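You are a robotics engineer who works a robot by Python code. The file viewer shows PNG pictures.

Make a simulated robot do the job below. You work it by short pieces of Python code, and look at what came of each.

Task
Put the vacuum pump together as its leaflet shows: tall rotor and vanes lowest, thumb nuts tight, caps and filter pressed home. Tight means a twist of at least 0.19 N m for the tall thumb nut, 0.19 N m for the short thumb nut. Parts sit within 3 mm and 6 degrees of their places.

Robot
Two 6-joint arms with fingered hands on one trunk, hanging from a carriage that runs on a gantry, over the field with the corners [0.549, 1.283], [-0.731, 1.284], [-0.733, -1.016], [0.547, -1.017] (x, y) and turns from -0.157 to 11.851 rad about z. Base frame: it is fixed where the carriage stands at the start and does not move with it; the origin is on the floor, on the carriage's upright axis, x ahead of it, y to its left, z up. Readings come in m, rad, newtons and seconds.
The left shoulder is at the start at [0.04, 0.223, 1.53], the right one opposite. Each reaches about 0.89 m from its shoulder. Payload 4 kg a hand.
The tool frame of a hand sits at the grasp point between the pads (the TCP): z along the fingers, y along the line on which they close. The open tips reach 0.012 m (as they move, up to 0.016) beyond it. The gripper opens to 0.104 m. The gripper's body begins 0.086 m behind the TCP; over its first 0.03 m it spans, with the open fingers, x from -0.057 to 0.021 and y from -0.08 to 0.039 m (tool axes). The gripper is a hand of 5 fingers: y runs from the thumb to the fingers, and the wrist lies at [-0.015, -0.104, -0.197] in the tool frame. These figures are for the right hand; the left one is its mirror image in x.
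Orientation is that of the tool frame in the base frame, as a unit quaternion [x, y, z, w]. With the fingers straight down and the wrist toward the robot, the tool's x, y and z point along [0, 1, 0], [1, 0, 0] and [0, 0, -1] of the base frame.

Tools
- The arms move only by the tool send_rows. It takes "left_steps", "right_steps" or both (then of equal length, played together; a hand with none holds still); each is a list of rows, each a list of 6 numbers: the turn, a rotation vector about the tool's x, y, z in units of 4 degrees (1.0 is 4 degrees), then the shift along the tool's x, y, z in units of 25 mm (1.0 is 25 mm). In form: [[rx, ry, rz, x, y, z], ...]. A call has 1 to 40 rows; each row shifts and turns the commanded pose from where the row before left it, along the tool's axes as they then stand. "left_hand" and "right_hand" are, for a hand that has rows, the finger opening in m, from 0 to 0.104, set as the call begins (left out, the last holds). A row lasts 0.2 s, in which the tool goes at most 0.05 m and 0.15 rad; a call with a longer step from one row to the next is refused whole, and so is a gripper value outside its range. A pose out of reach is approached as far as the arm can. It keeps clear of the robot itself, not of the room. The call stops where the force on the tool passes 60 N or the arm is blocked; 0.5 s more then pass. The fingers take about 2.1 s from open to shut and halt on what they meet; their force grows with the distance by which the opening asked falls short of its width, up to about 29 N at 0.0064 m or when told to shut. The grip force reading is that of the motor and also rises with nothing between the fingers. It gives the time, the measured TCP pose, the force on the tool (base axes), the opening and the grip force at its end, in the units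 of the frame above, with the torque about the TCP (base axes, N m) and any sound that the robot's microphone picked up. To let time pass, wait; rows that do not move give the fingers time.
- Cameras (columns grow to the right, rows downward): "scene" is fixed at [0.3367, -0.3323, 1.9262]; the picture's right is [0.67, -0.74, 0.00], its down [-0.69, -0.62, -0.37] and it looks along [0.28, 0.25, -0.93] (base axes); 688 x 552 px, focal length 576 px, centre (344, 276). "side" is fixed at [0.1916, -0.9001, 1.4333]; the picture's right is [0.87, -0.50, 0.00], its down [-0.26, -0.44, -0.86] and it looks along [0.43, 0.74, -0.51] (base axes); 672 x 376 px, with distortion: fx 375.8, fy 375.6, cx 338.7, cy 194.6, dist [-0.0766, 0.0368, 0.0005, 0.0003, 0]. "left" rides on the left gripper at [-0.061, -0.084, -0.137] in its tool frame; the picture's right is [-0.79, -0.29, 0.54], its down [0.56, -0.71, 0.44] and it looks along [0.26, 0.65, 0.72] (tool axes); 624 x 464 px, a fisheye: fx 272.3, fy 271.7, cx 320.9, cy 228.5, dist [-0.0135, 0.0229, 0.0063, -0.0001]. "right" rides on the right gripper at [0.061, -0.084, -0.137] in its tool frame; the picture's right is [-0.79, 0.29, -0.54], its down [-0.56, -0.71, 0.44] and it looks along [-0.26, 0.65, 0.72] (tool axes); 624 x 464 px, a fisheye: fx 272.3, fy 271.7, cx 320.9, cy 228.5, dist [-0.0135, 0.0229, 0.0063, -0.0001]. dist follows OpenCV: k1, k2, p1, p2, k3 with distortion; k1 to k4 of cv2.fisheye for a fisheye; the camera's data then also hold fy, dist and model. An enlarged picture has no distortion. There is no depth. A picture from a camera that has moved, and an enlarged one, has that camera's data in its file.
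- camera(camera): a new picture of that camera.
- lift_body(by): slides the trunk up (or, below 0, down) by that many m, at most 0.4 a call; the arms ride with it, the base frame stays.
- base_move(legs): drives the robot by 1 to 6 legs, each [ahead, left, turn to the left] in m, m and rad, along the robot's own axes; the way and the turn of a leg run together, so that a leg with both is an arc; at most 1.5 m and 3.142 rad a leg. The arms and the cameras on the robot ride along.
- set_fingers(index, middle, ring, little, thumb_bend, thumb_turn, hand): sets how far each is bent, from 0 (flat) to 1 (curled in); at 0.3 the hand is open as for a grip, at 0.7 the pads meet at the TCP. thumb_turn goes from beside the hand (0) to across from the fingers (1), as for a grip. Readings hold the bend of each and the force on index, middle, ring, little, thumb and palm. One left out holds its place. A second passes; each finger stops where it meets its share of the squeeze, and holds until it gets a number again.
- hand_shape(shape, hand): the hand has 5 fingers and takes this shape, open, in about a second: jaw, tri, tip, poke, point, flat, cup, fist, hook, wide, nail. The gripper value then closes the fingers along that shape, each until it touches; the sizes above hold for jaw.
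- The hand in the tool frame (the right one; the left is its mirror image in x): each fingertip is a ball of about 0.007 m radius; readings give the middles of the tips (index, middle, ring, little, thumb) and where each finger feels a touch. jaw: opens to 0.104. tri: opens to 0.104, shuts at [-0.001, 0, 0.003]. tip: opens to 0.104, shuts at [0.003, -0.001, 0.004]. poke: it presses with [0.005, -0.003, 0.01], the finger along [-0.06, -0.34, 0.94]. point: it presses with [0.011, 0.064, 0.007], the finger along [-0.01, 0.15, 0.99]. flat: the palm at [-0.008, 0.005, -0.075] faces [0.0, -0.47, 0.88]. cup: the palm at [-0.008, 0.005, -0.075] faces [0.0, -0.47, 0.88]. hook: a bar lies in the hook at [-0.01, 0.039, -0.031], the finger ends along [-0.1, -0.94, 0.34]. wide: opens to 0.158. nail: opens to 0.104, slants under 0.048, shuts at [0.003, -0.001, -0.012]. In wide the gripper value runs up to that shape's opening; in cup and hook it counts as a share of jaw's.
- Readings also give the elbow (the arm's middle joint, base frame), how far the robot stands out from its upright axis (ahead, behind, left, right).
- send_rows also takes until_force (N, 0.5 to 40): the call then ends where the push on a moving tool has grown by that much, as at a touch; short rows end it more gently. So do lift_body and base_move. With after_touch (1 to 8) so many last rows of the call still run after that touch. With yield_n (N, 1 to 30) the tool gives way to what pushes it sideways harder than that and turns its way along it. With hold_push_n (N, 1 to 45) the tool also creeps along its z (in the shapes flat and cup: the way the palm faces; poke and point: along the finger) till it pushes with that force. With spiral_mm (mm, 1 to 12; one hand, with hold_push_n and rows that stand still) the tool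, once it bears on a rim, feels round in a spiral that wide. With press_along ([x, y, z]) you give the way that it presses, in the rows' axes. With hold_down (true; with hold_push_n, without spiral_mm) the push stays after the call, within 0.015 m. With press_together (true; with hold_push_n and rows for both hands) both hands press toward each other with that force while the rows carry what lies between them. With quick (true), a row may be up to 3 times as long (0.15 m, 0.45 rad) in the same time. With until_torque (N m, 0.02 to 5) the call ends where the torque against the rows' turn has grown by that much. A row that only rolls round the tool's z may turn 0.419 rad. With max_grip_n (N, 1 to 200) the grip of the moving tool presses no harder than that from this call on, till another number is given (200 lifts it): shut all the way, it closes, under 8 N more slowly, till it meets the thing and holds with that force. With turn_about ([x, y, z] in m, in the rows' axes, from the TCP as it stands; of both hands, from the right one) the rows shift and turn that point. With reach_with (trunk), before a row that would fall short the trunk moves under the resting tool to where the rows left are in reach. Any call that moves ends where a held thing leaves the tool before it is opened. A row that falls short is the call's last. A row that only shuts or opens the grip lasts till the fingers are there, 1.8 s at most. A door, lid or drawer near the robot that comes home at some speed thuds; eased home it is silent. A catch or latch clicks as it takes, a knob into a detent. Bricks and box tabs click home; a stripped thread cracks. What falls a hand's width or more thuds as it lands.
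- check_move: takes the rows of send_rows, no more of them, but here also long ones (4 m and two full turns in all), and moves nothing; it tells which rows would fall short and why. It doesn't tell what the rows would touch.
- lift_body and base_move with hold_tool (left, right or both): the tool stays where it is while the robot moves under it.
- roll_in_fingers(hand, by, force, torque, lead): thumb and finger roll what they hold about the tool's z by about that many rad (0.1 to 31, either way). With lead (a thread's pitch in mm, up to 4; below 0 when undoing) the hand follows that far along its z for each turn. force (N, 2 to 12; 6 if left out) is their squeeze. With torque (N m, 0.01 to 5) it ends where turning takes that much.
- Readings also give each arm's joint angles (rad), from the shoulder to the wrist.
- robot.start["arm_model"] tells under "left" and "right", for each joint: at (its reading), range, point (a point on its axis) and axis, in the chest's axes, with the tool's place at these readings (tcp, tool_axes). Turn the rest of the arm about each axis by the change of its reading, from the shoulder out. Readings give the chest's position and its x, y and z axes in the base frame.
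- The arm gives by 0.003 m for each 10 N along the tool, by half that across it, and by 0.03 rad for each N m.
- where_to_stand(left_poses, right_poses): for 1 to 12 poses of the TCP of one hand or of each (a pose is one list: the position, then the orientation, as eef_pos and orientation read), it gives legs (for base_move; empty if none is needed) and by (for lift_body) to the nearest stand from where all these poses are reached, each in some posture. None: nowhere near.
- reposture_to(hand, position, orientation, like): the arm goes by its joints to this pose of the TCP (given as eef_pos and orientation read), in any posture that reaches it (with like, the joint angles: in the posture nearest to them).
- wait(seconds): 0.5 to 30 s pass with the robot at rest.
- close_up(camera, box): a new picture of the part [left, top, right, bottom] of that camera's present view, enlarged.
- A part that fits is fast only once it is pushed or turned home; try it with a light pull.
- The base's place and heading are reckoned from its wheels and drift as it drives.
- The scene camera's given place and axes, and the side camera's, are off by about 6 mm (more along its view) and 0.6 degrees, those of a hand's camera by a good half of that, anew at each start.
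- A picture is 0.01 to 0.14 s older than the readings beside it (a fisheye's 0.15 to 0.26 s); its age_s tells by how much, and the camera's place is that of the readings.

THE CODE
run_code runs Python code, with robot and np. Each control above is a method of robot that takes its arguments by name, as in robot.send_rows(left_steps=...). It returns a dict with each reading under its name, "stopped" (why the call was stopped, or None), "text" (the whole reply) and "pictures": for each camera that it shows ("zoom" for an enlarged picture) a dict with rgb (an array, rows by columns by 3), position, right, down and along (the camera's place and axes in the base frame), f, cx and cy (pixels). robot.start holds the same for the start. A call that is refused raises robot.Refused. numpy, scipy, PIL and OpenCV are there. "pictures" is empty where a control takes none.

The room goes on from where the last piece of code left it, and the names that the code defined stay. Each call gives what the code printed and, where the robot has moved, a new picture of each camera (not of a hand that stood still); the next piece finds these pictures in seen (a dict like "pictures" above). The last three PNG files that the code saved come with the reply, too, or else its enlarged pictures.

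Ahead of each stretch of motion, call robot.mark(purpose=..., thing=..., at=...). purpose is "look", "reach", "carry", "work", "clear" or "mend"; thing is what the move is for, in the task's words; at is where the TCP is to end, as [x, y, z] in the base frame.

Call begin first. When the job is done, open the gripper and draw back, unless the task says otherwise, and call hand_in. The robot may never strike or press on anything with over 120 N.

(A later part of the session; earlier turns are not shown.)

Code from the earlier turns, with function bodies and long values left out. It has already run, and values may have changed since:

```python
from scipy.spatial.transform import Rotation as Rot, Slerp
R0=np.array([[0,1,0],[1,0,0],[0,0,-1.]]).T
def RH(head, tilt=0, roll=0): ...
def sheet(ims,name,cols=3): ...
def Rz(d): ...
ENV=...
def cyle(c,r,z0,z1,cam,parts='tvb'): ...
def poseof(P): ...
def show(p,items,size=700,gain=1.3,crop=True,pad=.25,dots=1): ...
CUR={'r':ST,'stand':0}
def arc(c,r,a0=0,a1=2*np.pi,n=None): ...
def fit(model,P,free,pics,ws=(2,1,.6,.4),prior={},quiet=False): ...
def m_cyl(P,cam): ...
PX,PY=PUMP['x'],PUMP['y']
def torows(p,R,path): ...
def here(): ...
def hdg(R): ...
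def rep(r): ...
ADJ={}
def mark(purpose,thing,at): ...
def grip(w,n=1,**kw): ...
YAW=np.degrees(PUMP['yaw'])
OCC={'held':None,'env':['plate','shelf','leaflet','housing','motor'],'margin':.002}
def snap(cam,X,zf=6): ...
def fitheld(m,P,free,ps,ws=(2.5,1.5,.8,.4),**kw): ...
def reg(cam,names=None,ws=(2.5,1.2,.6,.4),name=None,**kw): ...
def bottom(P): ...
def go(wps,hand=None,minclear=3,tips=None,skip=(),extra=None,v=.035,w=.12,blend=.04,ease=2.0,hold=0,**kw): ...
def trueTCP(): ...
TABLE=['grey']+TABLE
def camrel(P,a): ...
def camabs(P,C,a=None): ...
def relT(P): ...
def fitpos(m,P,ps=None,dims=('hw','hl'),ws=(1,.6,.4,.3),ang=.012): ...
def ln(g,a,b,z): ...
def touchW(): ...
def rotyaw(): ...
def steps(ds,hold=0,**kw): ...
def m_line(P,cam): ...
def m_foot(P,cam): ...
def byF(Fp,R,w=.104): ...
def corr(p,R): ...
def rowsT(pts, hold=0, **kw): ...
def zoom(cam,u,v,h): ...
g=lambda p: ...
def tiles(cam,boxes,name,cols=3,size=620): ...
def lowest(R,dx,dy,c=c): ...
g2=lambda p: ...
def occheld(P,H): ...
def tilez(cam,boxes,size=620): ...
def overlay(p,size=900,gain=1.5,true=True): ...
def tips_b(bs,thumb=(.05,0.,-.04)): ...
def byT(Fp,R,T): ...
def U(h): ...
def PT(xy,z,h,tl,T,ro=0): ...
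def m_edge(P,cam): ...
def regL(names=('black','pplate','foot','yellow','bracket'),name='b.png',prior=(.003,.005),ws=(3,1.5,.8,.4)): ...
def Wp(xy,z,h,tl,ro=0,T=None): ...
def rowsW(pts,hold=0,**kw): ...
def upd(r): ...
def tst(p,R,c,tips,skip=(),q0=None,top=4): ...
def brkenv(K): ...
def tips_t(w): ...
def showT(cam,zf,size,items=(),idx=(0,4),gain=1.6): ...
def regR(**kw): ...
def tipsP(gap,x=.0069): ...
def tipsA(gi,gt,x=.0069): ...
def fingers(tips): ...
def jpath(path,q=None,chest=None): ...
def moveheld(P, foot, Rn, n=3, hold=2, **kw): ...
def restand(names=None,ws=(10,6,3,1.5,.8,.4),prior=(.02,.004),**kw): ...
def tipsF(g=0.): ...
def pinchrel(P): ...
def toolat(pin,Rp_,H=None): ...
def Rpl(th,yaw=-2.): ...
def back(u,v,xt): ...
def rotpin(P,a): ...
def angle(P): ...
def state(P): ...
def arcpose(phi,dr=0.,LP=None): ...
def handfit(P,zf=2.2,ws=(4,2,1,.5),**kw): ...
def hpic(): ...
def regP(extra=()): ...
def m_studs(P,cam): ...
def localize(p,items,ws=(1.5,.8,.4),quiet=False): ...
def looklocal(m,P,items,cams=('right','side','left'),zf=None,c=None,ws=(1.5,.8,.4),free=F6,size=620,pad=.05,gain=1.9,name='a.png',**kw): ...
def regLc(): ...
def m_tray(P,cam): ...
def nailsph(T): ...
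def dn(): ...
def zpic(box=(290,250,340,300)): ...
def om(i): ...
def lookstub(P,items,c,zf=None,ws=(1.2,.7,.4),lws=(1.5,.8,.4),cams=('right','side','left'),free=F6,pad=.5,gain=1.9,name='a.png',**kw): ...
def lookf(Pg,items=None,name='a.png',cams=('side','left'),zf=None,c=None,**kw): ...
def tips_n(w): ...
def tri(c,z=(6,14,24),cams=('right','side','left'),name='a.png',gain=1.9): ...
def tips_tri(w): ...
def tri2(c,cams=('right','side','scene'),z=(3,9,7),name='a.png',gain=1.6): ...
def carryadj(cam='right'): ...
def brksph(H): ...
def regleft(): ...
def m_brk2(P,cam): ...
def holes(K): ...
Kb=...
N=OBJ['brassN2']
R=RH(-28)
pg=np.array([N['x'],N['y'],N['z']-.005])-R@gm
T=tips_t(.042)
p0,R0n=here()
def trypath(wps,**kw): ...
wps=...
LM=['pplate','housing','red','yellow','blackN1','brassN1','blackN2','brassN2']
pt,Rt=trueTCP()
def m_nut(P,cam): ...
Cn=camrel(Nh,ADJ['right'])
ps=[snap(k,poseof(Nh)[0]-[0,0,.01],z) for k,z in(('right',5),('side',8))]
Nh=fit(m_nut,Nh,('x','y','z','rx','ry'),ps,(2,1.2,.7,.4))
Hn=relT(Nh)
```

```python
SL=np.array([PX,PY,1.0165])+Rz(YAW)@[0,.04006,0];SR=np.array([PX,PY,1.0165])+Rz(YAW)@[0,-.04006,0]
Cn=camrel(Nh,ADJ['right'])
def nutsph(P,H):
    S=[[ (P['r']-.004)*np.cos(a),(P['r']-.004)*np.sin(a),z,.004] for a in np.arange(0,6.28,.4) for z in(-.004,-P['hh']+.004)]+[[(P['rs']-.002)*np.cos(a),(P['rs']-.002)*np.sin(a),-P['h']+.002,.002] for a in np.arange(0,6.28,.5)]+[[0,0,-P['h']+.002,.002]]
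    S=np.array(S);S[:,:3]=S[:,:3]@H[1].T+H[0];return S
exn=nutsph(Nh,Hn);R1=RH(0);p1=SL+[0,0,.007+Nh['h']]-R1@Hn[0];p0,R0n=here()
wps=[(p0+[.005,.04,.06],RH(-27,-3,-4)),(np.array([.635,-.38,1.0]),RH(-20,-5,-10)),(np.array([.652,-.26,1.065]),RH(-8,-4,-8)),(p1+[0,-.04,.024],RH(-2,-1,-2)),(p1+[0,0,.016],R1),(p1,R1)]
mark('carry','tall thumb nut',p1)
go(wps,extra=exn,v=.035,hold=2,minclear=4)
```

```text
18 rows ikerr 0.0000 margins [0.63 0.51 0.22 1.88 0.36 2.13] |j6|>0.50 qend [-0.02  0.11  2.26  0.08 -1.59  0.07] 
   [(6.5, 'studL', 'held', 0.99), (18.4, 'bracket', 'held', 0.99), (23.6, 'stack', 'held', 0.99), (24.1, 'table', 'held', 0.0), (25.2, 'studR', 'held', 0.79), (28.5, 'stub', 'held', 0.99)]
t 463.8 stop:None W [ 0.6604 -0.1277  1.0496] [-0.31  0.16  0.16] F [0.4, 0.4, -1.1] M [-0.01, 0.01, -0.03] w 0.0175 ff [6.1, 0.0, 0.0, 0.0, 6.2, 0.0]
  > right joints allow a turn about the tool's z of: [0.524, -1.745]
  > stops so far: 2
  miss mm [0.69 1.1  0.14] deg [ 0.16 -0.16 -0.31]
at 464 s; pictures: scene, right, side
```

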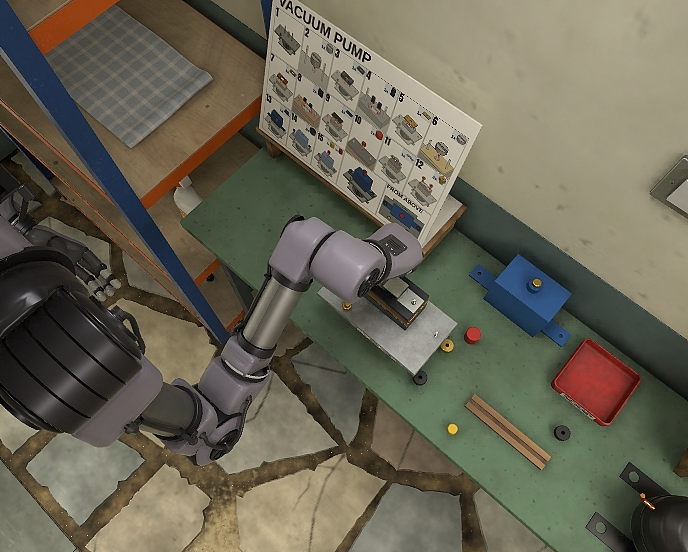

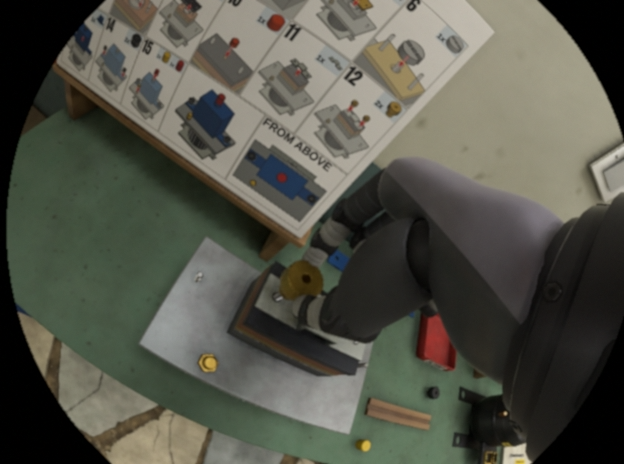

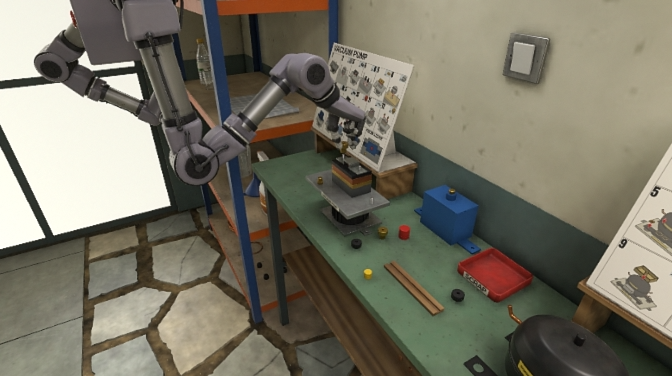

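```python
def m_stud(P,cam):
    return cyle([0,0],.00295,-.012,-.002,cam,'v')+[arc([0,0,0],.0019)]
def studP(S): return dict(x=float(S[0]),y=float(S[1]),z=float(S[2]),yaw=0.,rx=0,ry=0)
def looknut(P,S,zf=None,cams=('right','side','left'),ws=(2,1.2,.7,.4),extra=(),free=('x','y','z','rx','ry'),name='a.png',loc=True):
    zf={'right':4,'side':9,'left':14,'scene':9,**(zf or {})};c=(poseof(P)[0]+S-[0,0,.012])/2
    items=[(m_stud,studP(S))]+list(extra)
    ps=[snap(k,c,zf[k]) for k in cams]
    if loc: ps=[localize(p,items,ws=(1.5,.8,.4)) for p in ps]
    P=fitheld(m_nut,P,free,ps,ws);looknut.ps=ps
    sheet([show(p,[(m_nut,P),items[0]],620,pad=.25,gain=1.6,dots=.5) for p in ps],name);print('foot-stud mm',np.round((bottom(P)-S)*1000,2));return P
p,R=here();S=exn.copy();S[:,:3]=S[:,:3]@R.T+p;S[:,3]+=.002;OCC['held']=S
reg('right',['pplate','black','bracket','yellow','blackN2']);regleft()
Nh=camabs(Nh,Cn)
Nh=looknut(Nh,SL,extra=[(m_brk2,Kb)])
```

```text
['pplate', 'black', 'bracket', 'yellow', 'blackN2']
right reg [-1.21 -0.68  1.93] [0.01 0.05 0.05] [(194, 0.52), (213, 0.89), (259, 0.78), (126, 0.99), (157, 0.71)]
left reg [ 0.46 -2.86  0.72] [ 0.01  0.17 -0.19] [(281, 0.6), (225, 0.68), (152, 0.99), (0, 0)]
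right local shift mm [ 0. -0.] 286 0.76
side local shift mm [-0.07  0.01] 475 0.73
left local shift mm [ 0.49 -0.41] 619 0.71
{'x': 659.61, 'y': -122.17, 'z': 1048.15, 'rx': -0.76, 'ry': 1.68} [('right', 115, 0.38), ('side', 141, 0.55), ('left', 172, 0.56)]
foot-stud mm [-0.    0.44  5.86]
at 464 s; pictures: a.png
```

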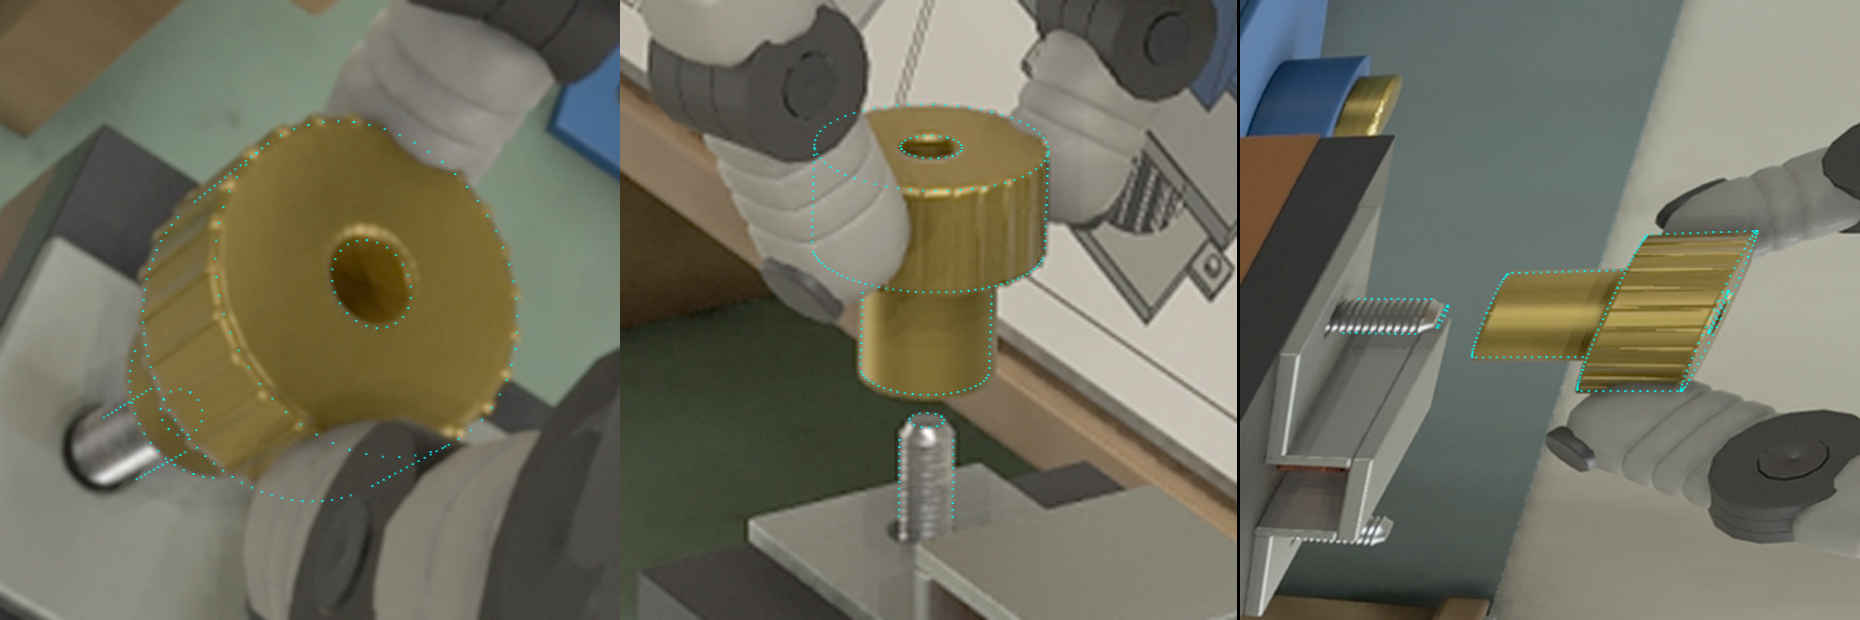

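```python
def lowernut(P,S,depths,force=3,lev=.8,off=(0,0,0)):
    t,R=poseof(P);Rn=Rz(np.degrees(P['yaw']));D=Rot.from_rotvec(lev*Rot.from_matrix(Rn@R.T).as_rotvec()).as_matrix();p0,R0n=here();b=bottom(P)
    R1=D@R0n;p1=S+np.array(off)/1000+D@(p0-b);sl=Slerp([0,1],Rot.from_matrix([R0n,R1]));h=(b-S)[2]
    pa=p1+[0,0,min(h,.0015)]
    pts=[(p0+(pa-p0)*np.array([.7,.7,.5]),sl(.7).as_matrix()),(pa,R1)]+[(p1-[0,0,z/1000],R1) for z in depths]
    r=upd(robot.send_rows(right_steps=torows(p0,R0n,pts)+[[0.]*6],until_force=force));rep(r);print('foot below tip mm (by reading)',np.round((p1-here()[0])*1000,2));return r
mark('carry','tall thumb nut',here()[0]-[0,0,.009])
r=lowernut(Nh,SL,(0,1.2,2.4,3.6,4.8,6,7.2))
tri(SL+[0,0,.006],z=(4,9,14),gain=1.6)
```

```text
t 465.9 stop:stopped in row 8 (right hand): the force on the tool changed by as much as was asked; the commanded pose now lies on the row's line, as far along as the tool got W [ 0.6572 -0.1298  1.0426] [0.   1.13 0.97] F [0.2, 0.4, 1.6] M [0.0, 0.01, 0.03] w 0.0175 ff [6.6, 0.1, 0.1, 0.1, 6.3, 0.0]
  > right joints allow a turn about the tool's z of: [0.524, -1.745]
  > stops so far: 2
  > stopped in row 8 (right hand): the force on the tool changed by as much as was asked; the commanded pose now lies on the row's line, as far along as the tool got
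foot below tip mm (by reading) [2.56 1.37 1.11]
at 466 s; pictures: scene, right, side, a.png
```

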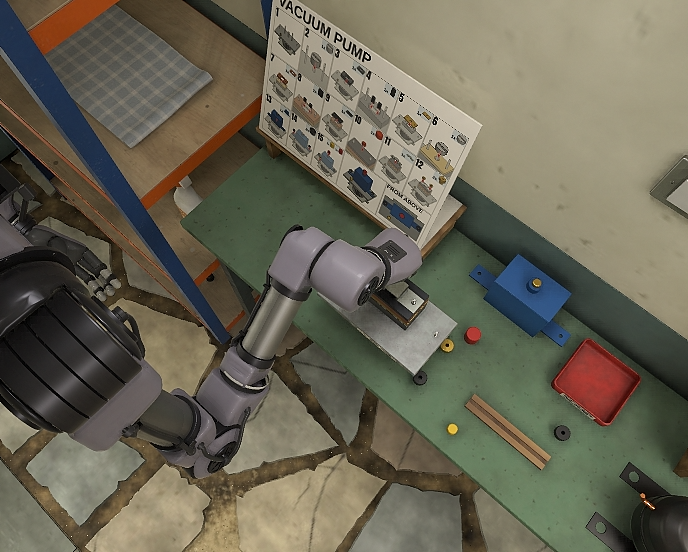

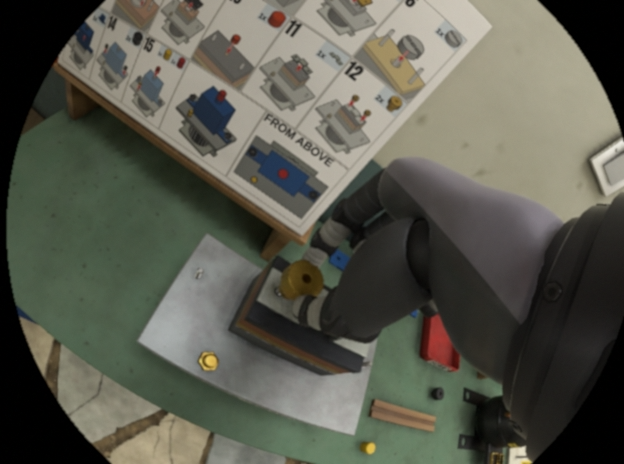

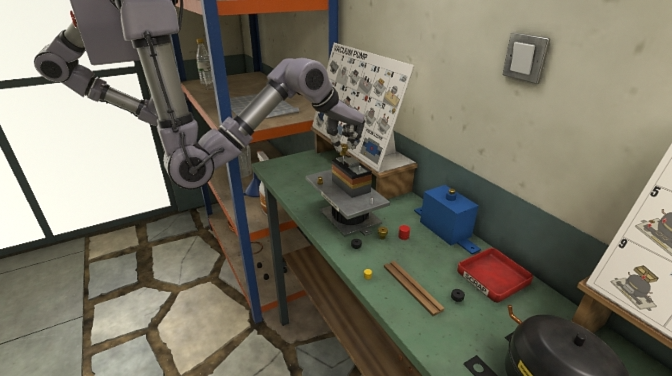

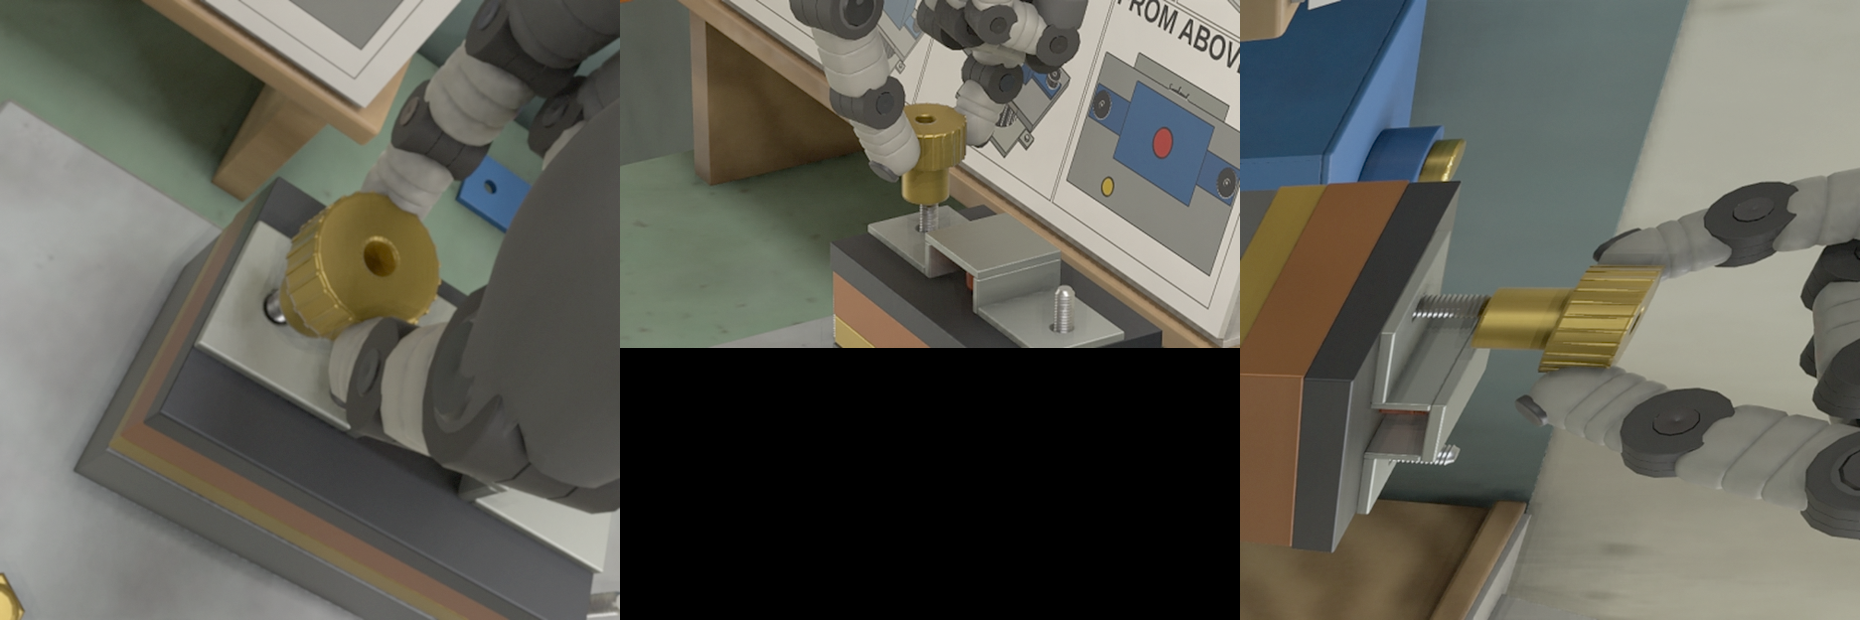

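```python
def renut(P,S,C=None,names=('pplate','black','bracket','yellow','blackN2'),extra=None,**kw):
    p,R=here();X=exn.copy();X[:,:3]=X[:,:3]@R.T+p;X[:,3]+=.002;OCC['held']=X
    reg('right',list(names));regleft()
    if C is not None: P=camabs(P,C)
    return looknut(P,S,extra=[(m_brk2,Kb)] if extra is None else extra,**kw)
Nh=renut(Nh,SL,Cn)
```

```text
['pplate', 'black', 'yellow', 'blackN2']
right reg [-1.42  0.35  0.76] [ 0.06  0.08 -0.01] [(192, 0.38), (204, 0.93), (126, 0.98), (158, 0.75)]
left reg [ 0.27 -2.74  0.49] [ 0.02  0.15 -0.17] [(282, 0.61), (226, 0.63), (153, 1.0), (0, 0)]
right local shift mm [ 0.12 -0.11] 231 0.71
side local shift mm [-0.15  0.12] 524 0.72
left local shift mm [ 0.78 -0.41] 549 0.64
{'x': 656.74, 'y': -124.17, 'z': 1041.68, 'rx': -0.25, 'ry': -0.14} [('right', 118, 0.61), ('side', 136, 0.51), ('left', 179, 0.62)]
foot-stud mm [-2.06 -1.33 -0.62]
at 466 s; pictures: a.png
```

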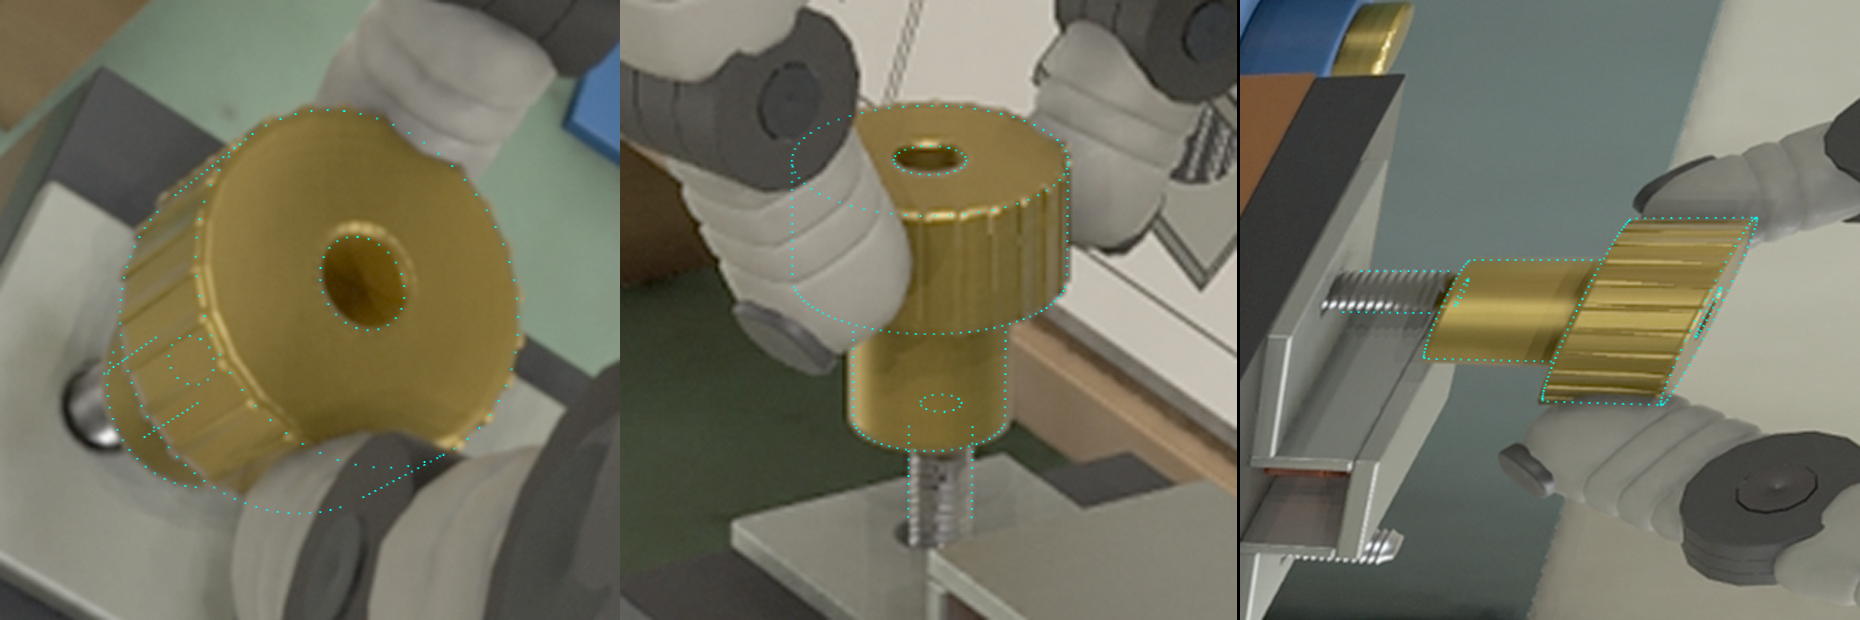

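```python
Cn=camrel(Nh,ADJ['right']);pa=here()[0]
r=steps([[1.0,.6,.6],[2.1,1.3,.6],[2.1,1.3,0],[2.1,1.3,-1],[2.1,1.3,-2],[2.1,1.3,-3],[2.1,1.3,-4]],hold=1,until_force=3);print((here()[0]-pa)*1000)
Nh=renut(Nh,SL,Cn)
```

```text
t 467.8 stop:None W [ 0.6585 -0.1283  1.0377] [0.   0.97 0.97] F [0.4, 0.5, -0.8] M [0.0, 0.0, -0.02] w 0.0175 ff [6.5, 0.0, 0.1, 0.0, 6.5, 0.1]
  > right joints allow a turn about the tool's z of: [0.524, -1.745]
  > stops so far: 2
  tip [ 0.673  -0.1222  1.0339] [array([ 0.6697, -0.1204,  1.0345]), None, None, None, array([ 0.6462, -0.125 ,  1.0346])]
[ 1.2997  1.5002 -4.9   ]
['pplate', 'black', 'yellow', 'blackN2']
right reg [ 0.12 -0.16  1.54] [-0.02  0.03  0.  ] [(187, 0.42), (204, 0.91), (126, 0.98), (158, 0.76)]
left reg [ 0.36 -2.79  0.72] [ 0.03  0.12 -0.16] [(278, 0.64), (225, 0.68), (153, 0.99), (0, 0)]
right local shift mm [0.03 0.  ] 182 0.76
side local shift mm [-0.22  0.23] 511 0.69
left local shift mm [ 0.36 -0.32] 564 0.69
{'x': 659.54, 'y': -122.14, 'z': 1036.8, 'rx': 0.85, 'ry': 0.99} [('right', 121, 0.39), ('side', 141, 0.56), ('left', 169, 0.57)]
foot-stud mm [ 0.24  1.19 -5.49]
at 468 s; pictures: scene, right, side, a.png
```

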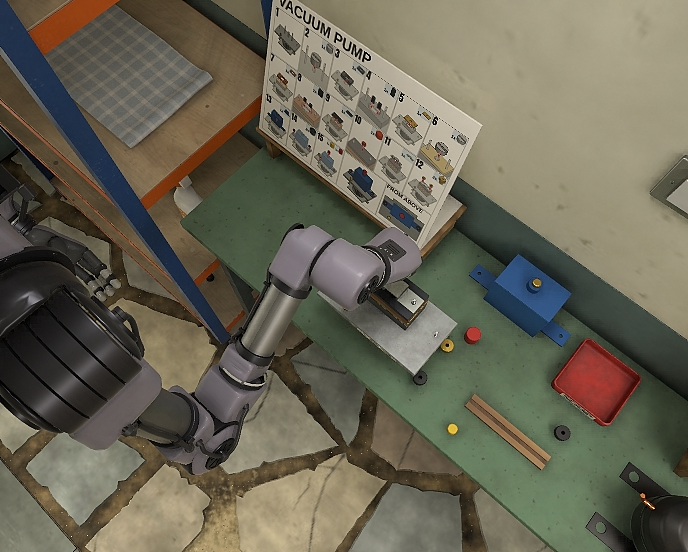

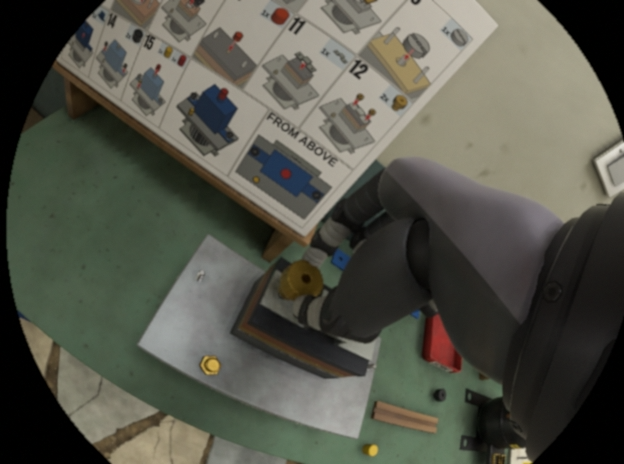

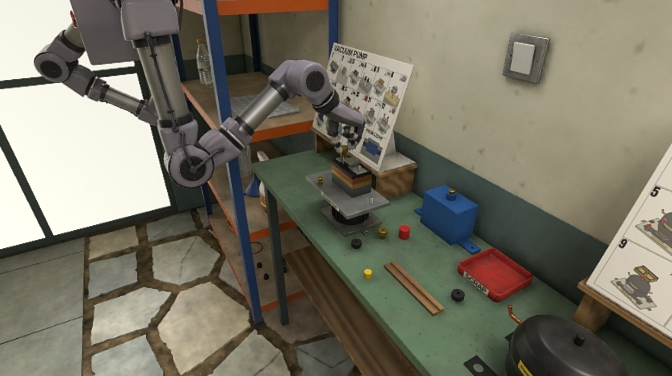

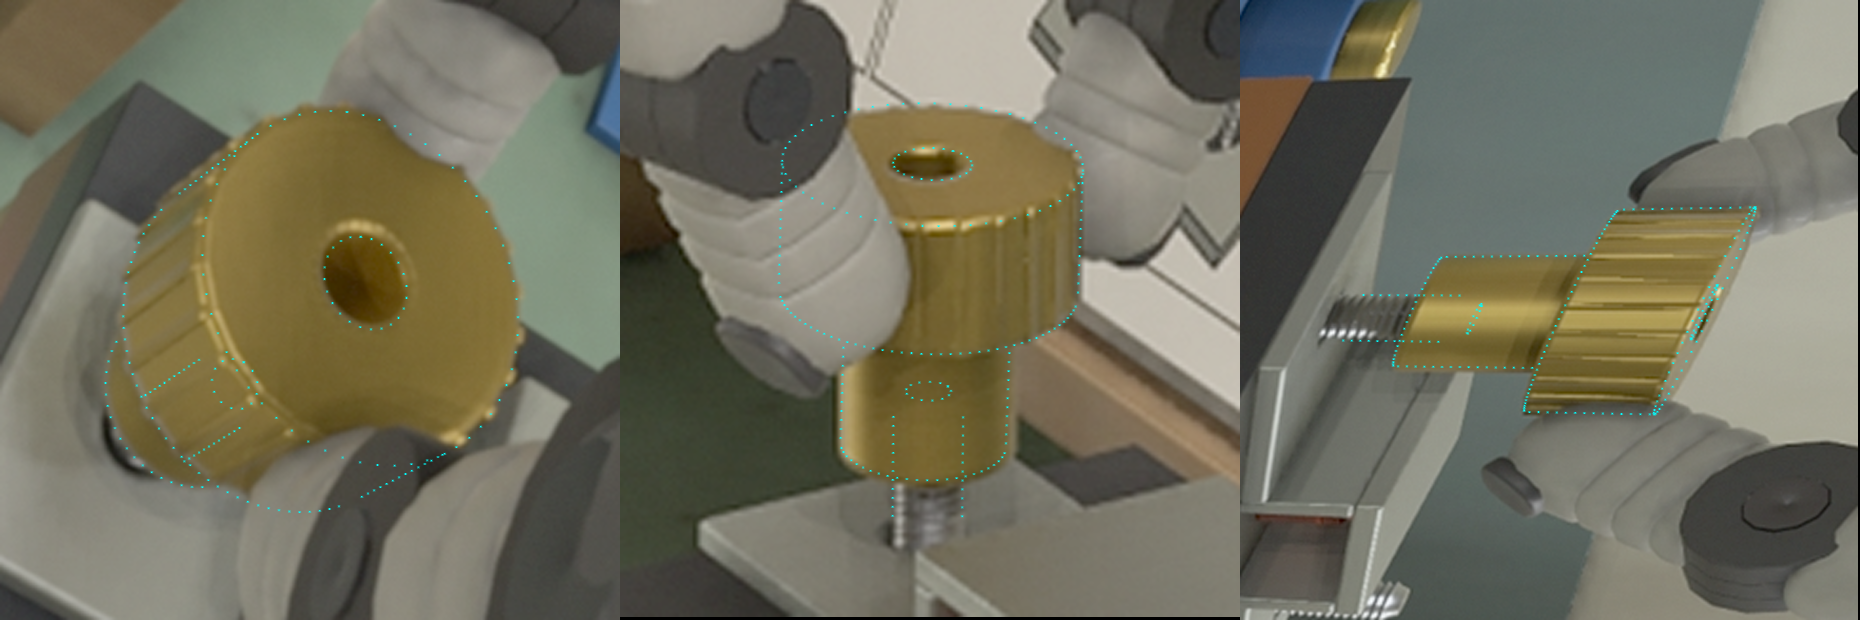

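```python
Cn=camrel(Nh,ADJ['right']);pa=here()[0]
r=steps([[0,-.3,-1.2],[0,-.5,-2.6]]+[[0,-.5,-z] for z in(4,5.4,6.8,8.2,9.6)],hold=1,until_force=3);print((here()[0]-pa)*1000)
Nh=renut(Nh,SL,Cn)
```

```text
t 469.5 stop:stopped in row 6 (right hand): the force on the tool changed by as much as was asked; the commanded pose now lies on the row's line, as far along as the tool got W [ 0.662  -0.1288  1.0346] [0.   1.13 0.97] F [-0.2, -0.2, 0.5] M [-0.01, 0.03, 0.0] w 0.0184 ff [6.6, 0.0, 0.0, 0.0, 6.9, 0.1]
  > right joints allow a turn about the tool's z of: [0.524, -1.745]
  > stops so far: 2
  > stopped in row 6 (right hand): the force on the tool changed by as much as was asked; the commanded pose now lies on the row's line, as far along as the tool got
  tip [ 0.6755 -0.1214  1.0311] [array([ 0.6723, -0.1201,  1.0306]), None, None, None, array([ 0.6488, -0.1253,  1.0316])]
[ 3.5001 -0.4994 -3.1   ]
['pplate', 'black', 'bracket', 'yellow', 'blackN2']
right reg [-1.53  0.68  0.92] [-0.06 -0.01  0.04] [(188, 0.43), (207, 0.9), (227, 0.78), (126, 0.98), (158, 0.7)]
left reg [ 0.64 -2.84  0.76] [ 0.02  0.19 -0.18] [(272, 0.64), (225, 0.67), (152, 1.0), (0, 0)]
right local shift mm [ 0.33 -0.49] 211 0.83
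side local shift mm [-0.23  0.26] 542 0.7
left local shift mm [ 0.66 -0.42] 578 0.65
{'x': 659.02, 'y': -122.38, 'z': 1032.68, 'rx': -0.36, 'ry': -0.32} [('right', 108, 0.56), ('side', 130, 0.57), ('left', 168, 0.71)]
foot-stud mm [ 0.31  0.41 -9.62]
at 469 s; pictures: scene, right, side, a.png
```

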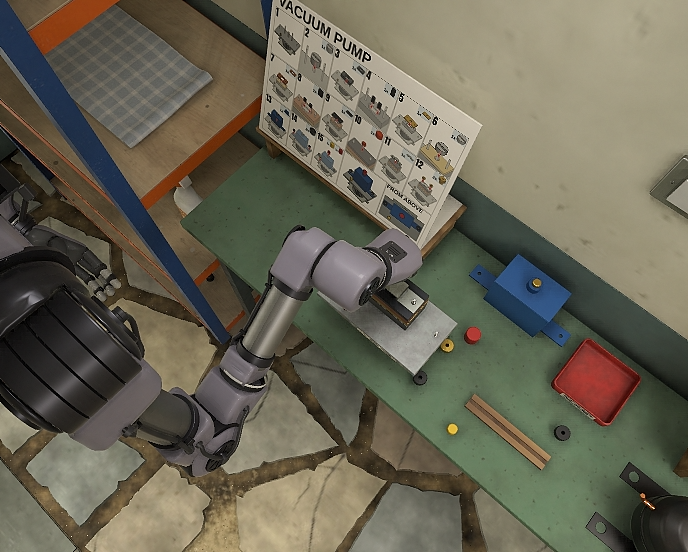

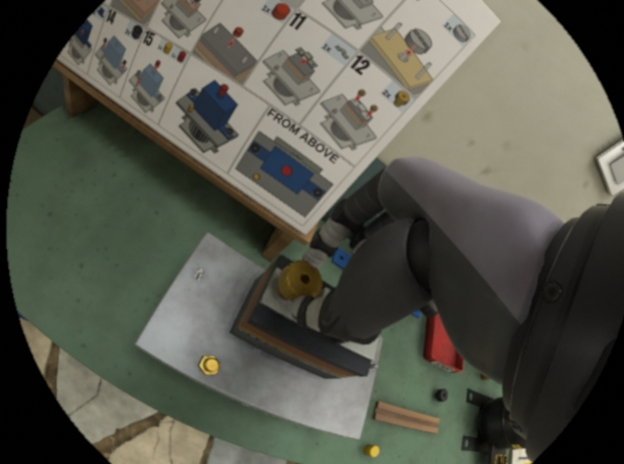

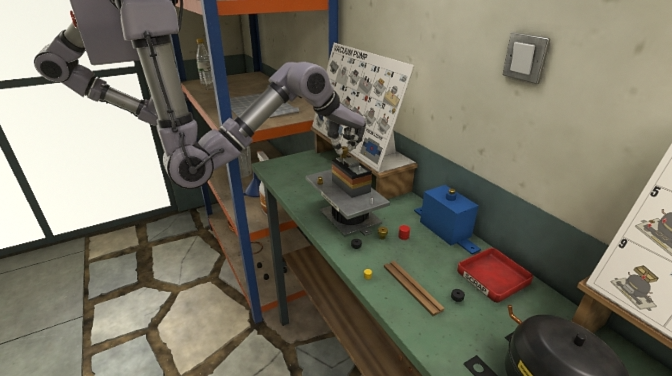

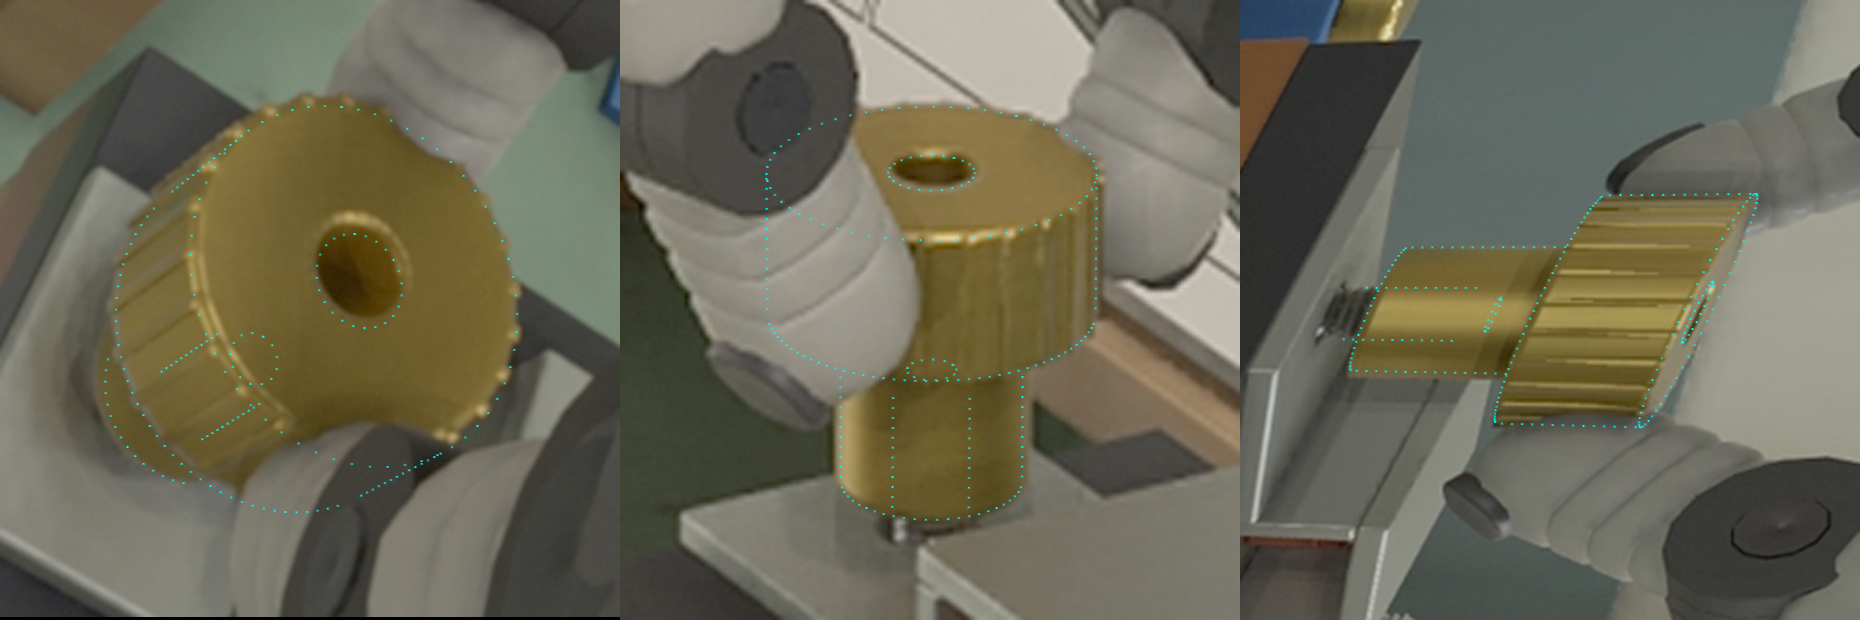

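```python
mark('work','tall thumb nut',here()[0]-[0,0,.004])
t0=CUR['r']['t'];z0=Nh['z']
r=upd(robot.roll_in_fingers(hand='right',by=12.6,force=6,torque=.25,lead=1.0));rep(r);print(r['right_fingertips'])
Nh=renut(dict(Nh,z=z0-.0015),SL,None)
```

```text
t 529.9 stop:None W [ 0.659  -0.1223  1.0324] [-9.49  0.96  1.14] F [0.6, 0.0, 0.0] M [0.01, -0.04, 0.04] w 0.0261 ff [0.0, 0.1, 0.0, 0.1, 0.0, 0.0]
  > stops so far: 2
  > fingers rolled: 5.411
  > strokes: 7
[[0.0076, 0.0195, 0.0038], [-0.0099, -0.0044, -0.0484], [-0.0265, -0.007, -0.0564], [-0.043, -0.0094, -0.0624], [0.0002, -0.0217, 0.0028]]
['pplate', 'black', 'yellow', 'blackN2']
right reg [-0.49  0.14 -0.37] [-0.02 -0.02  0.13] [(122, 0.47), (186, 0.91), (126, 0.98), (158, 0.78)]
left reg [ 0.58 -2.92  0.95] [ 0.03  0.17 -0.17] [(254, 0.65), (226, 0.7), (153, 0.99), (0, 0)]
right local shift mm [ 0.18 -0.41] 100 0.98
side local shift mm [-0.14  0.11] 547 0.71
left local shift mm [ 0.12 -0.21] 513 0.66
{'x': 659.53, 'y': -122.11, 'z': 1031.9, 'rx': 0.75, 'ry': -0.77} [('right', 124, 0.56), ('side', 192, 0.67), ('left', 144, 0.49)]
foot-stud mm [  1.02   1.17 -10.4 ]
at 530 s; pictures: scene, right, side, a.png
```

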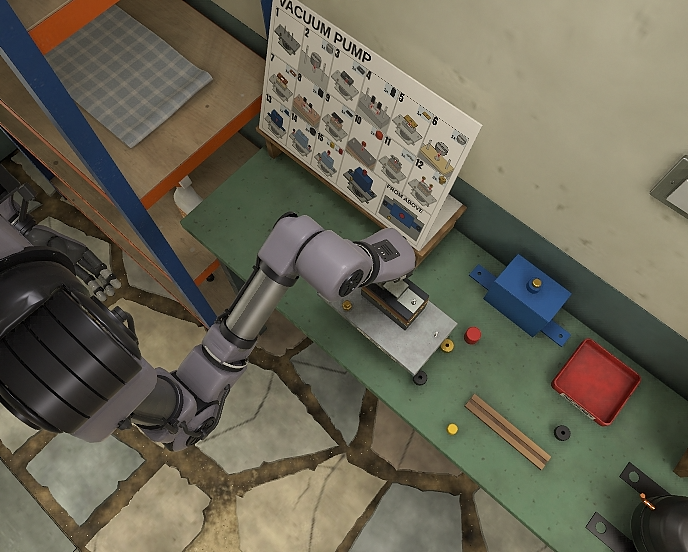

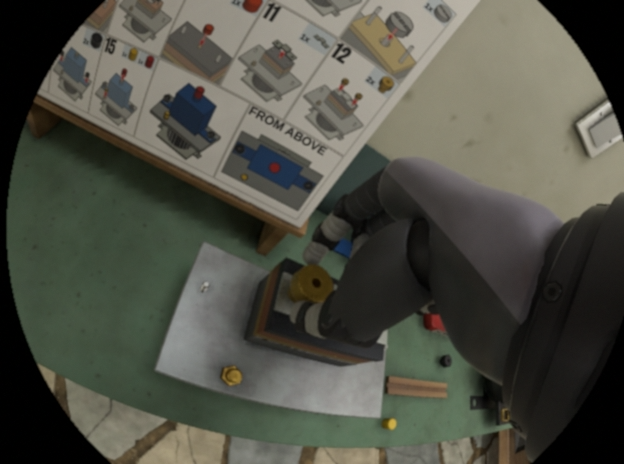

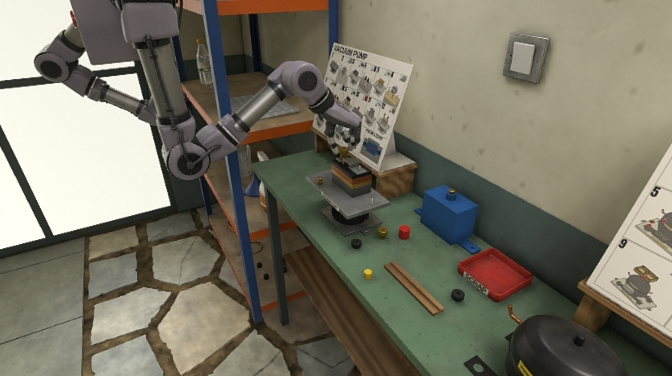

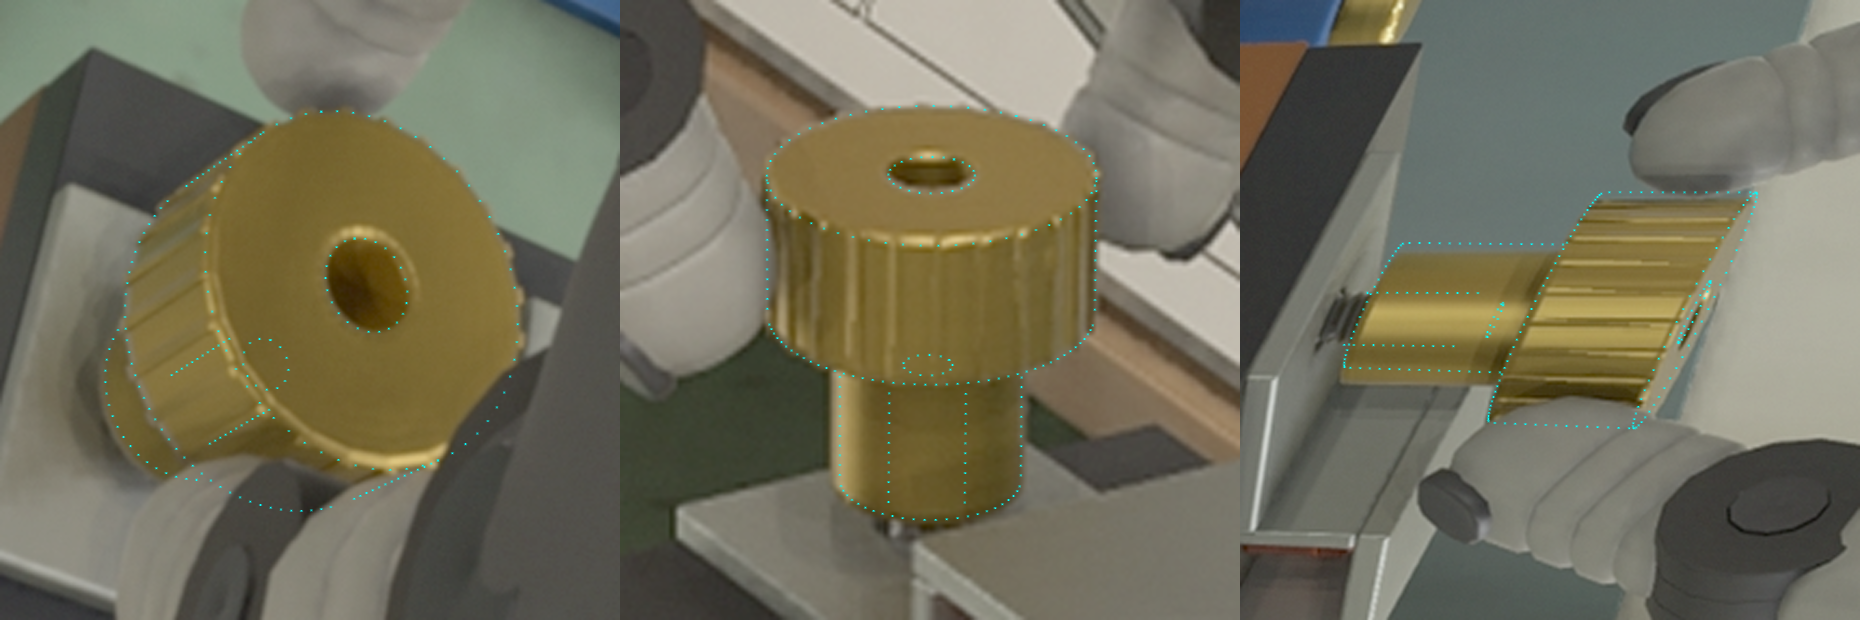

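```python
import time
r=upd(robot.send_rows(right_steps=[[0.]*6],max_grip_n=200));rep(r)
z0=Nh['z'];tw=time.time()
r=upd(robot.roll_in_fingers(hand='right',by=31,force=8,torque=.25,lead=1.0));rep(r);print(r['right_fingertips'],time.time()-tw)
Nh=renut(dict(Nh,x=SL[0],y=SL[1],z=z0-.0015,rx=0,ry=0),SL,None,free=('x','y','z'))
```

```text
t 530.2 stop:None W [ 0.659  -0.1222  1.0324] [-9.49  0.96  1.14] F [-0.9, 0.3, -0.2] M [-0.02, -0.02, -0.01] w 0.0261 ff [0.0, 0.0, 0.0, 0.0, 0.0, 0.0]
  > right joints allow a turn about the tool's z of: [0.349, -1.92]
  > stops so far: 2
t 590.7 stop:None W [ 0.6643 -0.1186  1.0312] [-9.82  1.42  1.5 ] F [0.4, 0.6, 0.7] M [-0.01, -0.02, 0.02] w 0.0445 ff [0.0, 0.1, 0.1, 0.1, 0.0, 0.0]
  > stops so far: 2
  > fingers rolled: 6.283
  > strokes: 6
[[0.0076, 0.0298, 0.0053], [-0.0104, -0.0042, -0.0479], [-0.026, -0.0082, -0.0547], [-0.043, -0.0094, -0.0624], [0.0002, -0.0306, 0.0025]] 53.716434478759766
['pplate', 'black', 'yellow', 'blackN2']
right reg [-0.26 -1.1   0.52] [-0.01  0.12  0.04] [(119, 0.47), (124, 0.85), (126, 0.99), (91, 0.75)]
left reg [ 0.54 -3.01  0.88] [ 0.03  0.17 -0.16] [(250, 0.66), (225, 0.7), (152, 1.0), (0, 0)]
right local shift mm [ 0.12 -0.54] 64 0.89
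side local shift mm [-0.16  0.1 ] 551 0.74
left local shift mm [-0.68 -0.1 ] 495 0.64
{'x': 659.57, 'y': -121.9, 'z': 1031.19} [('right', 120, 0.58), ('side', 202, 0.52), ('left', 135, 0.39)]
foot-stud mm [  0.72   1.05 -11.11]
at 591 s; pictures: scene, right, side, a.png
```

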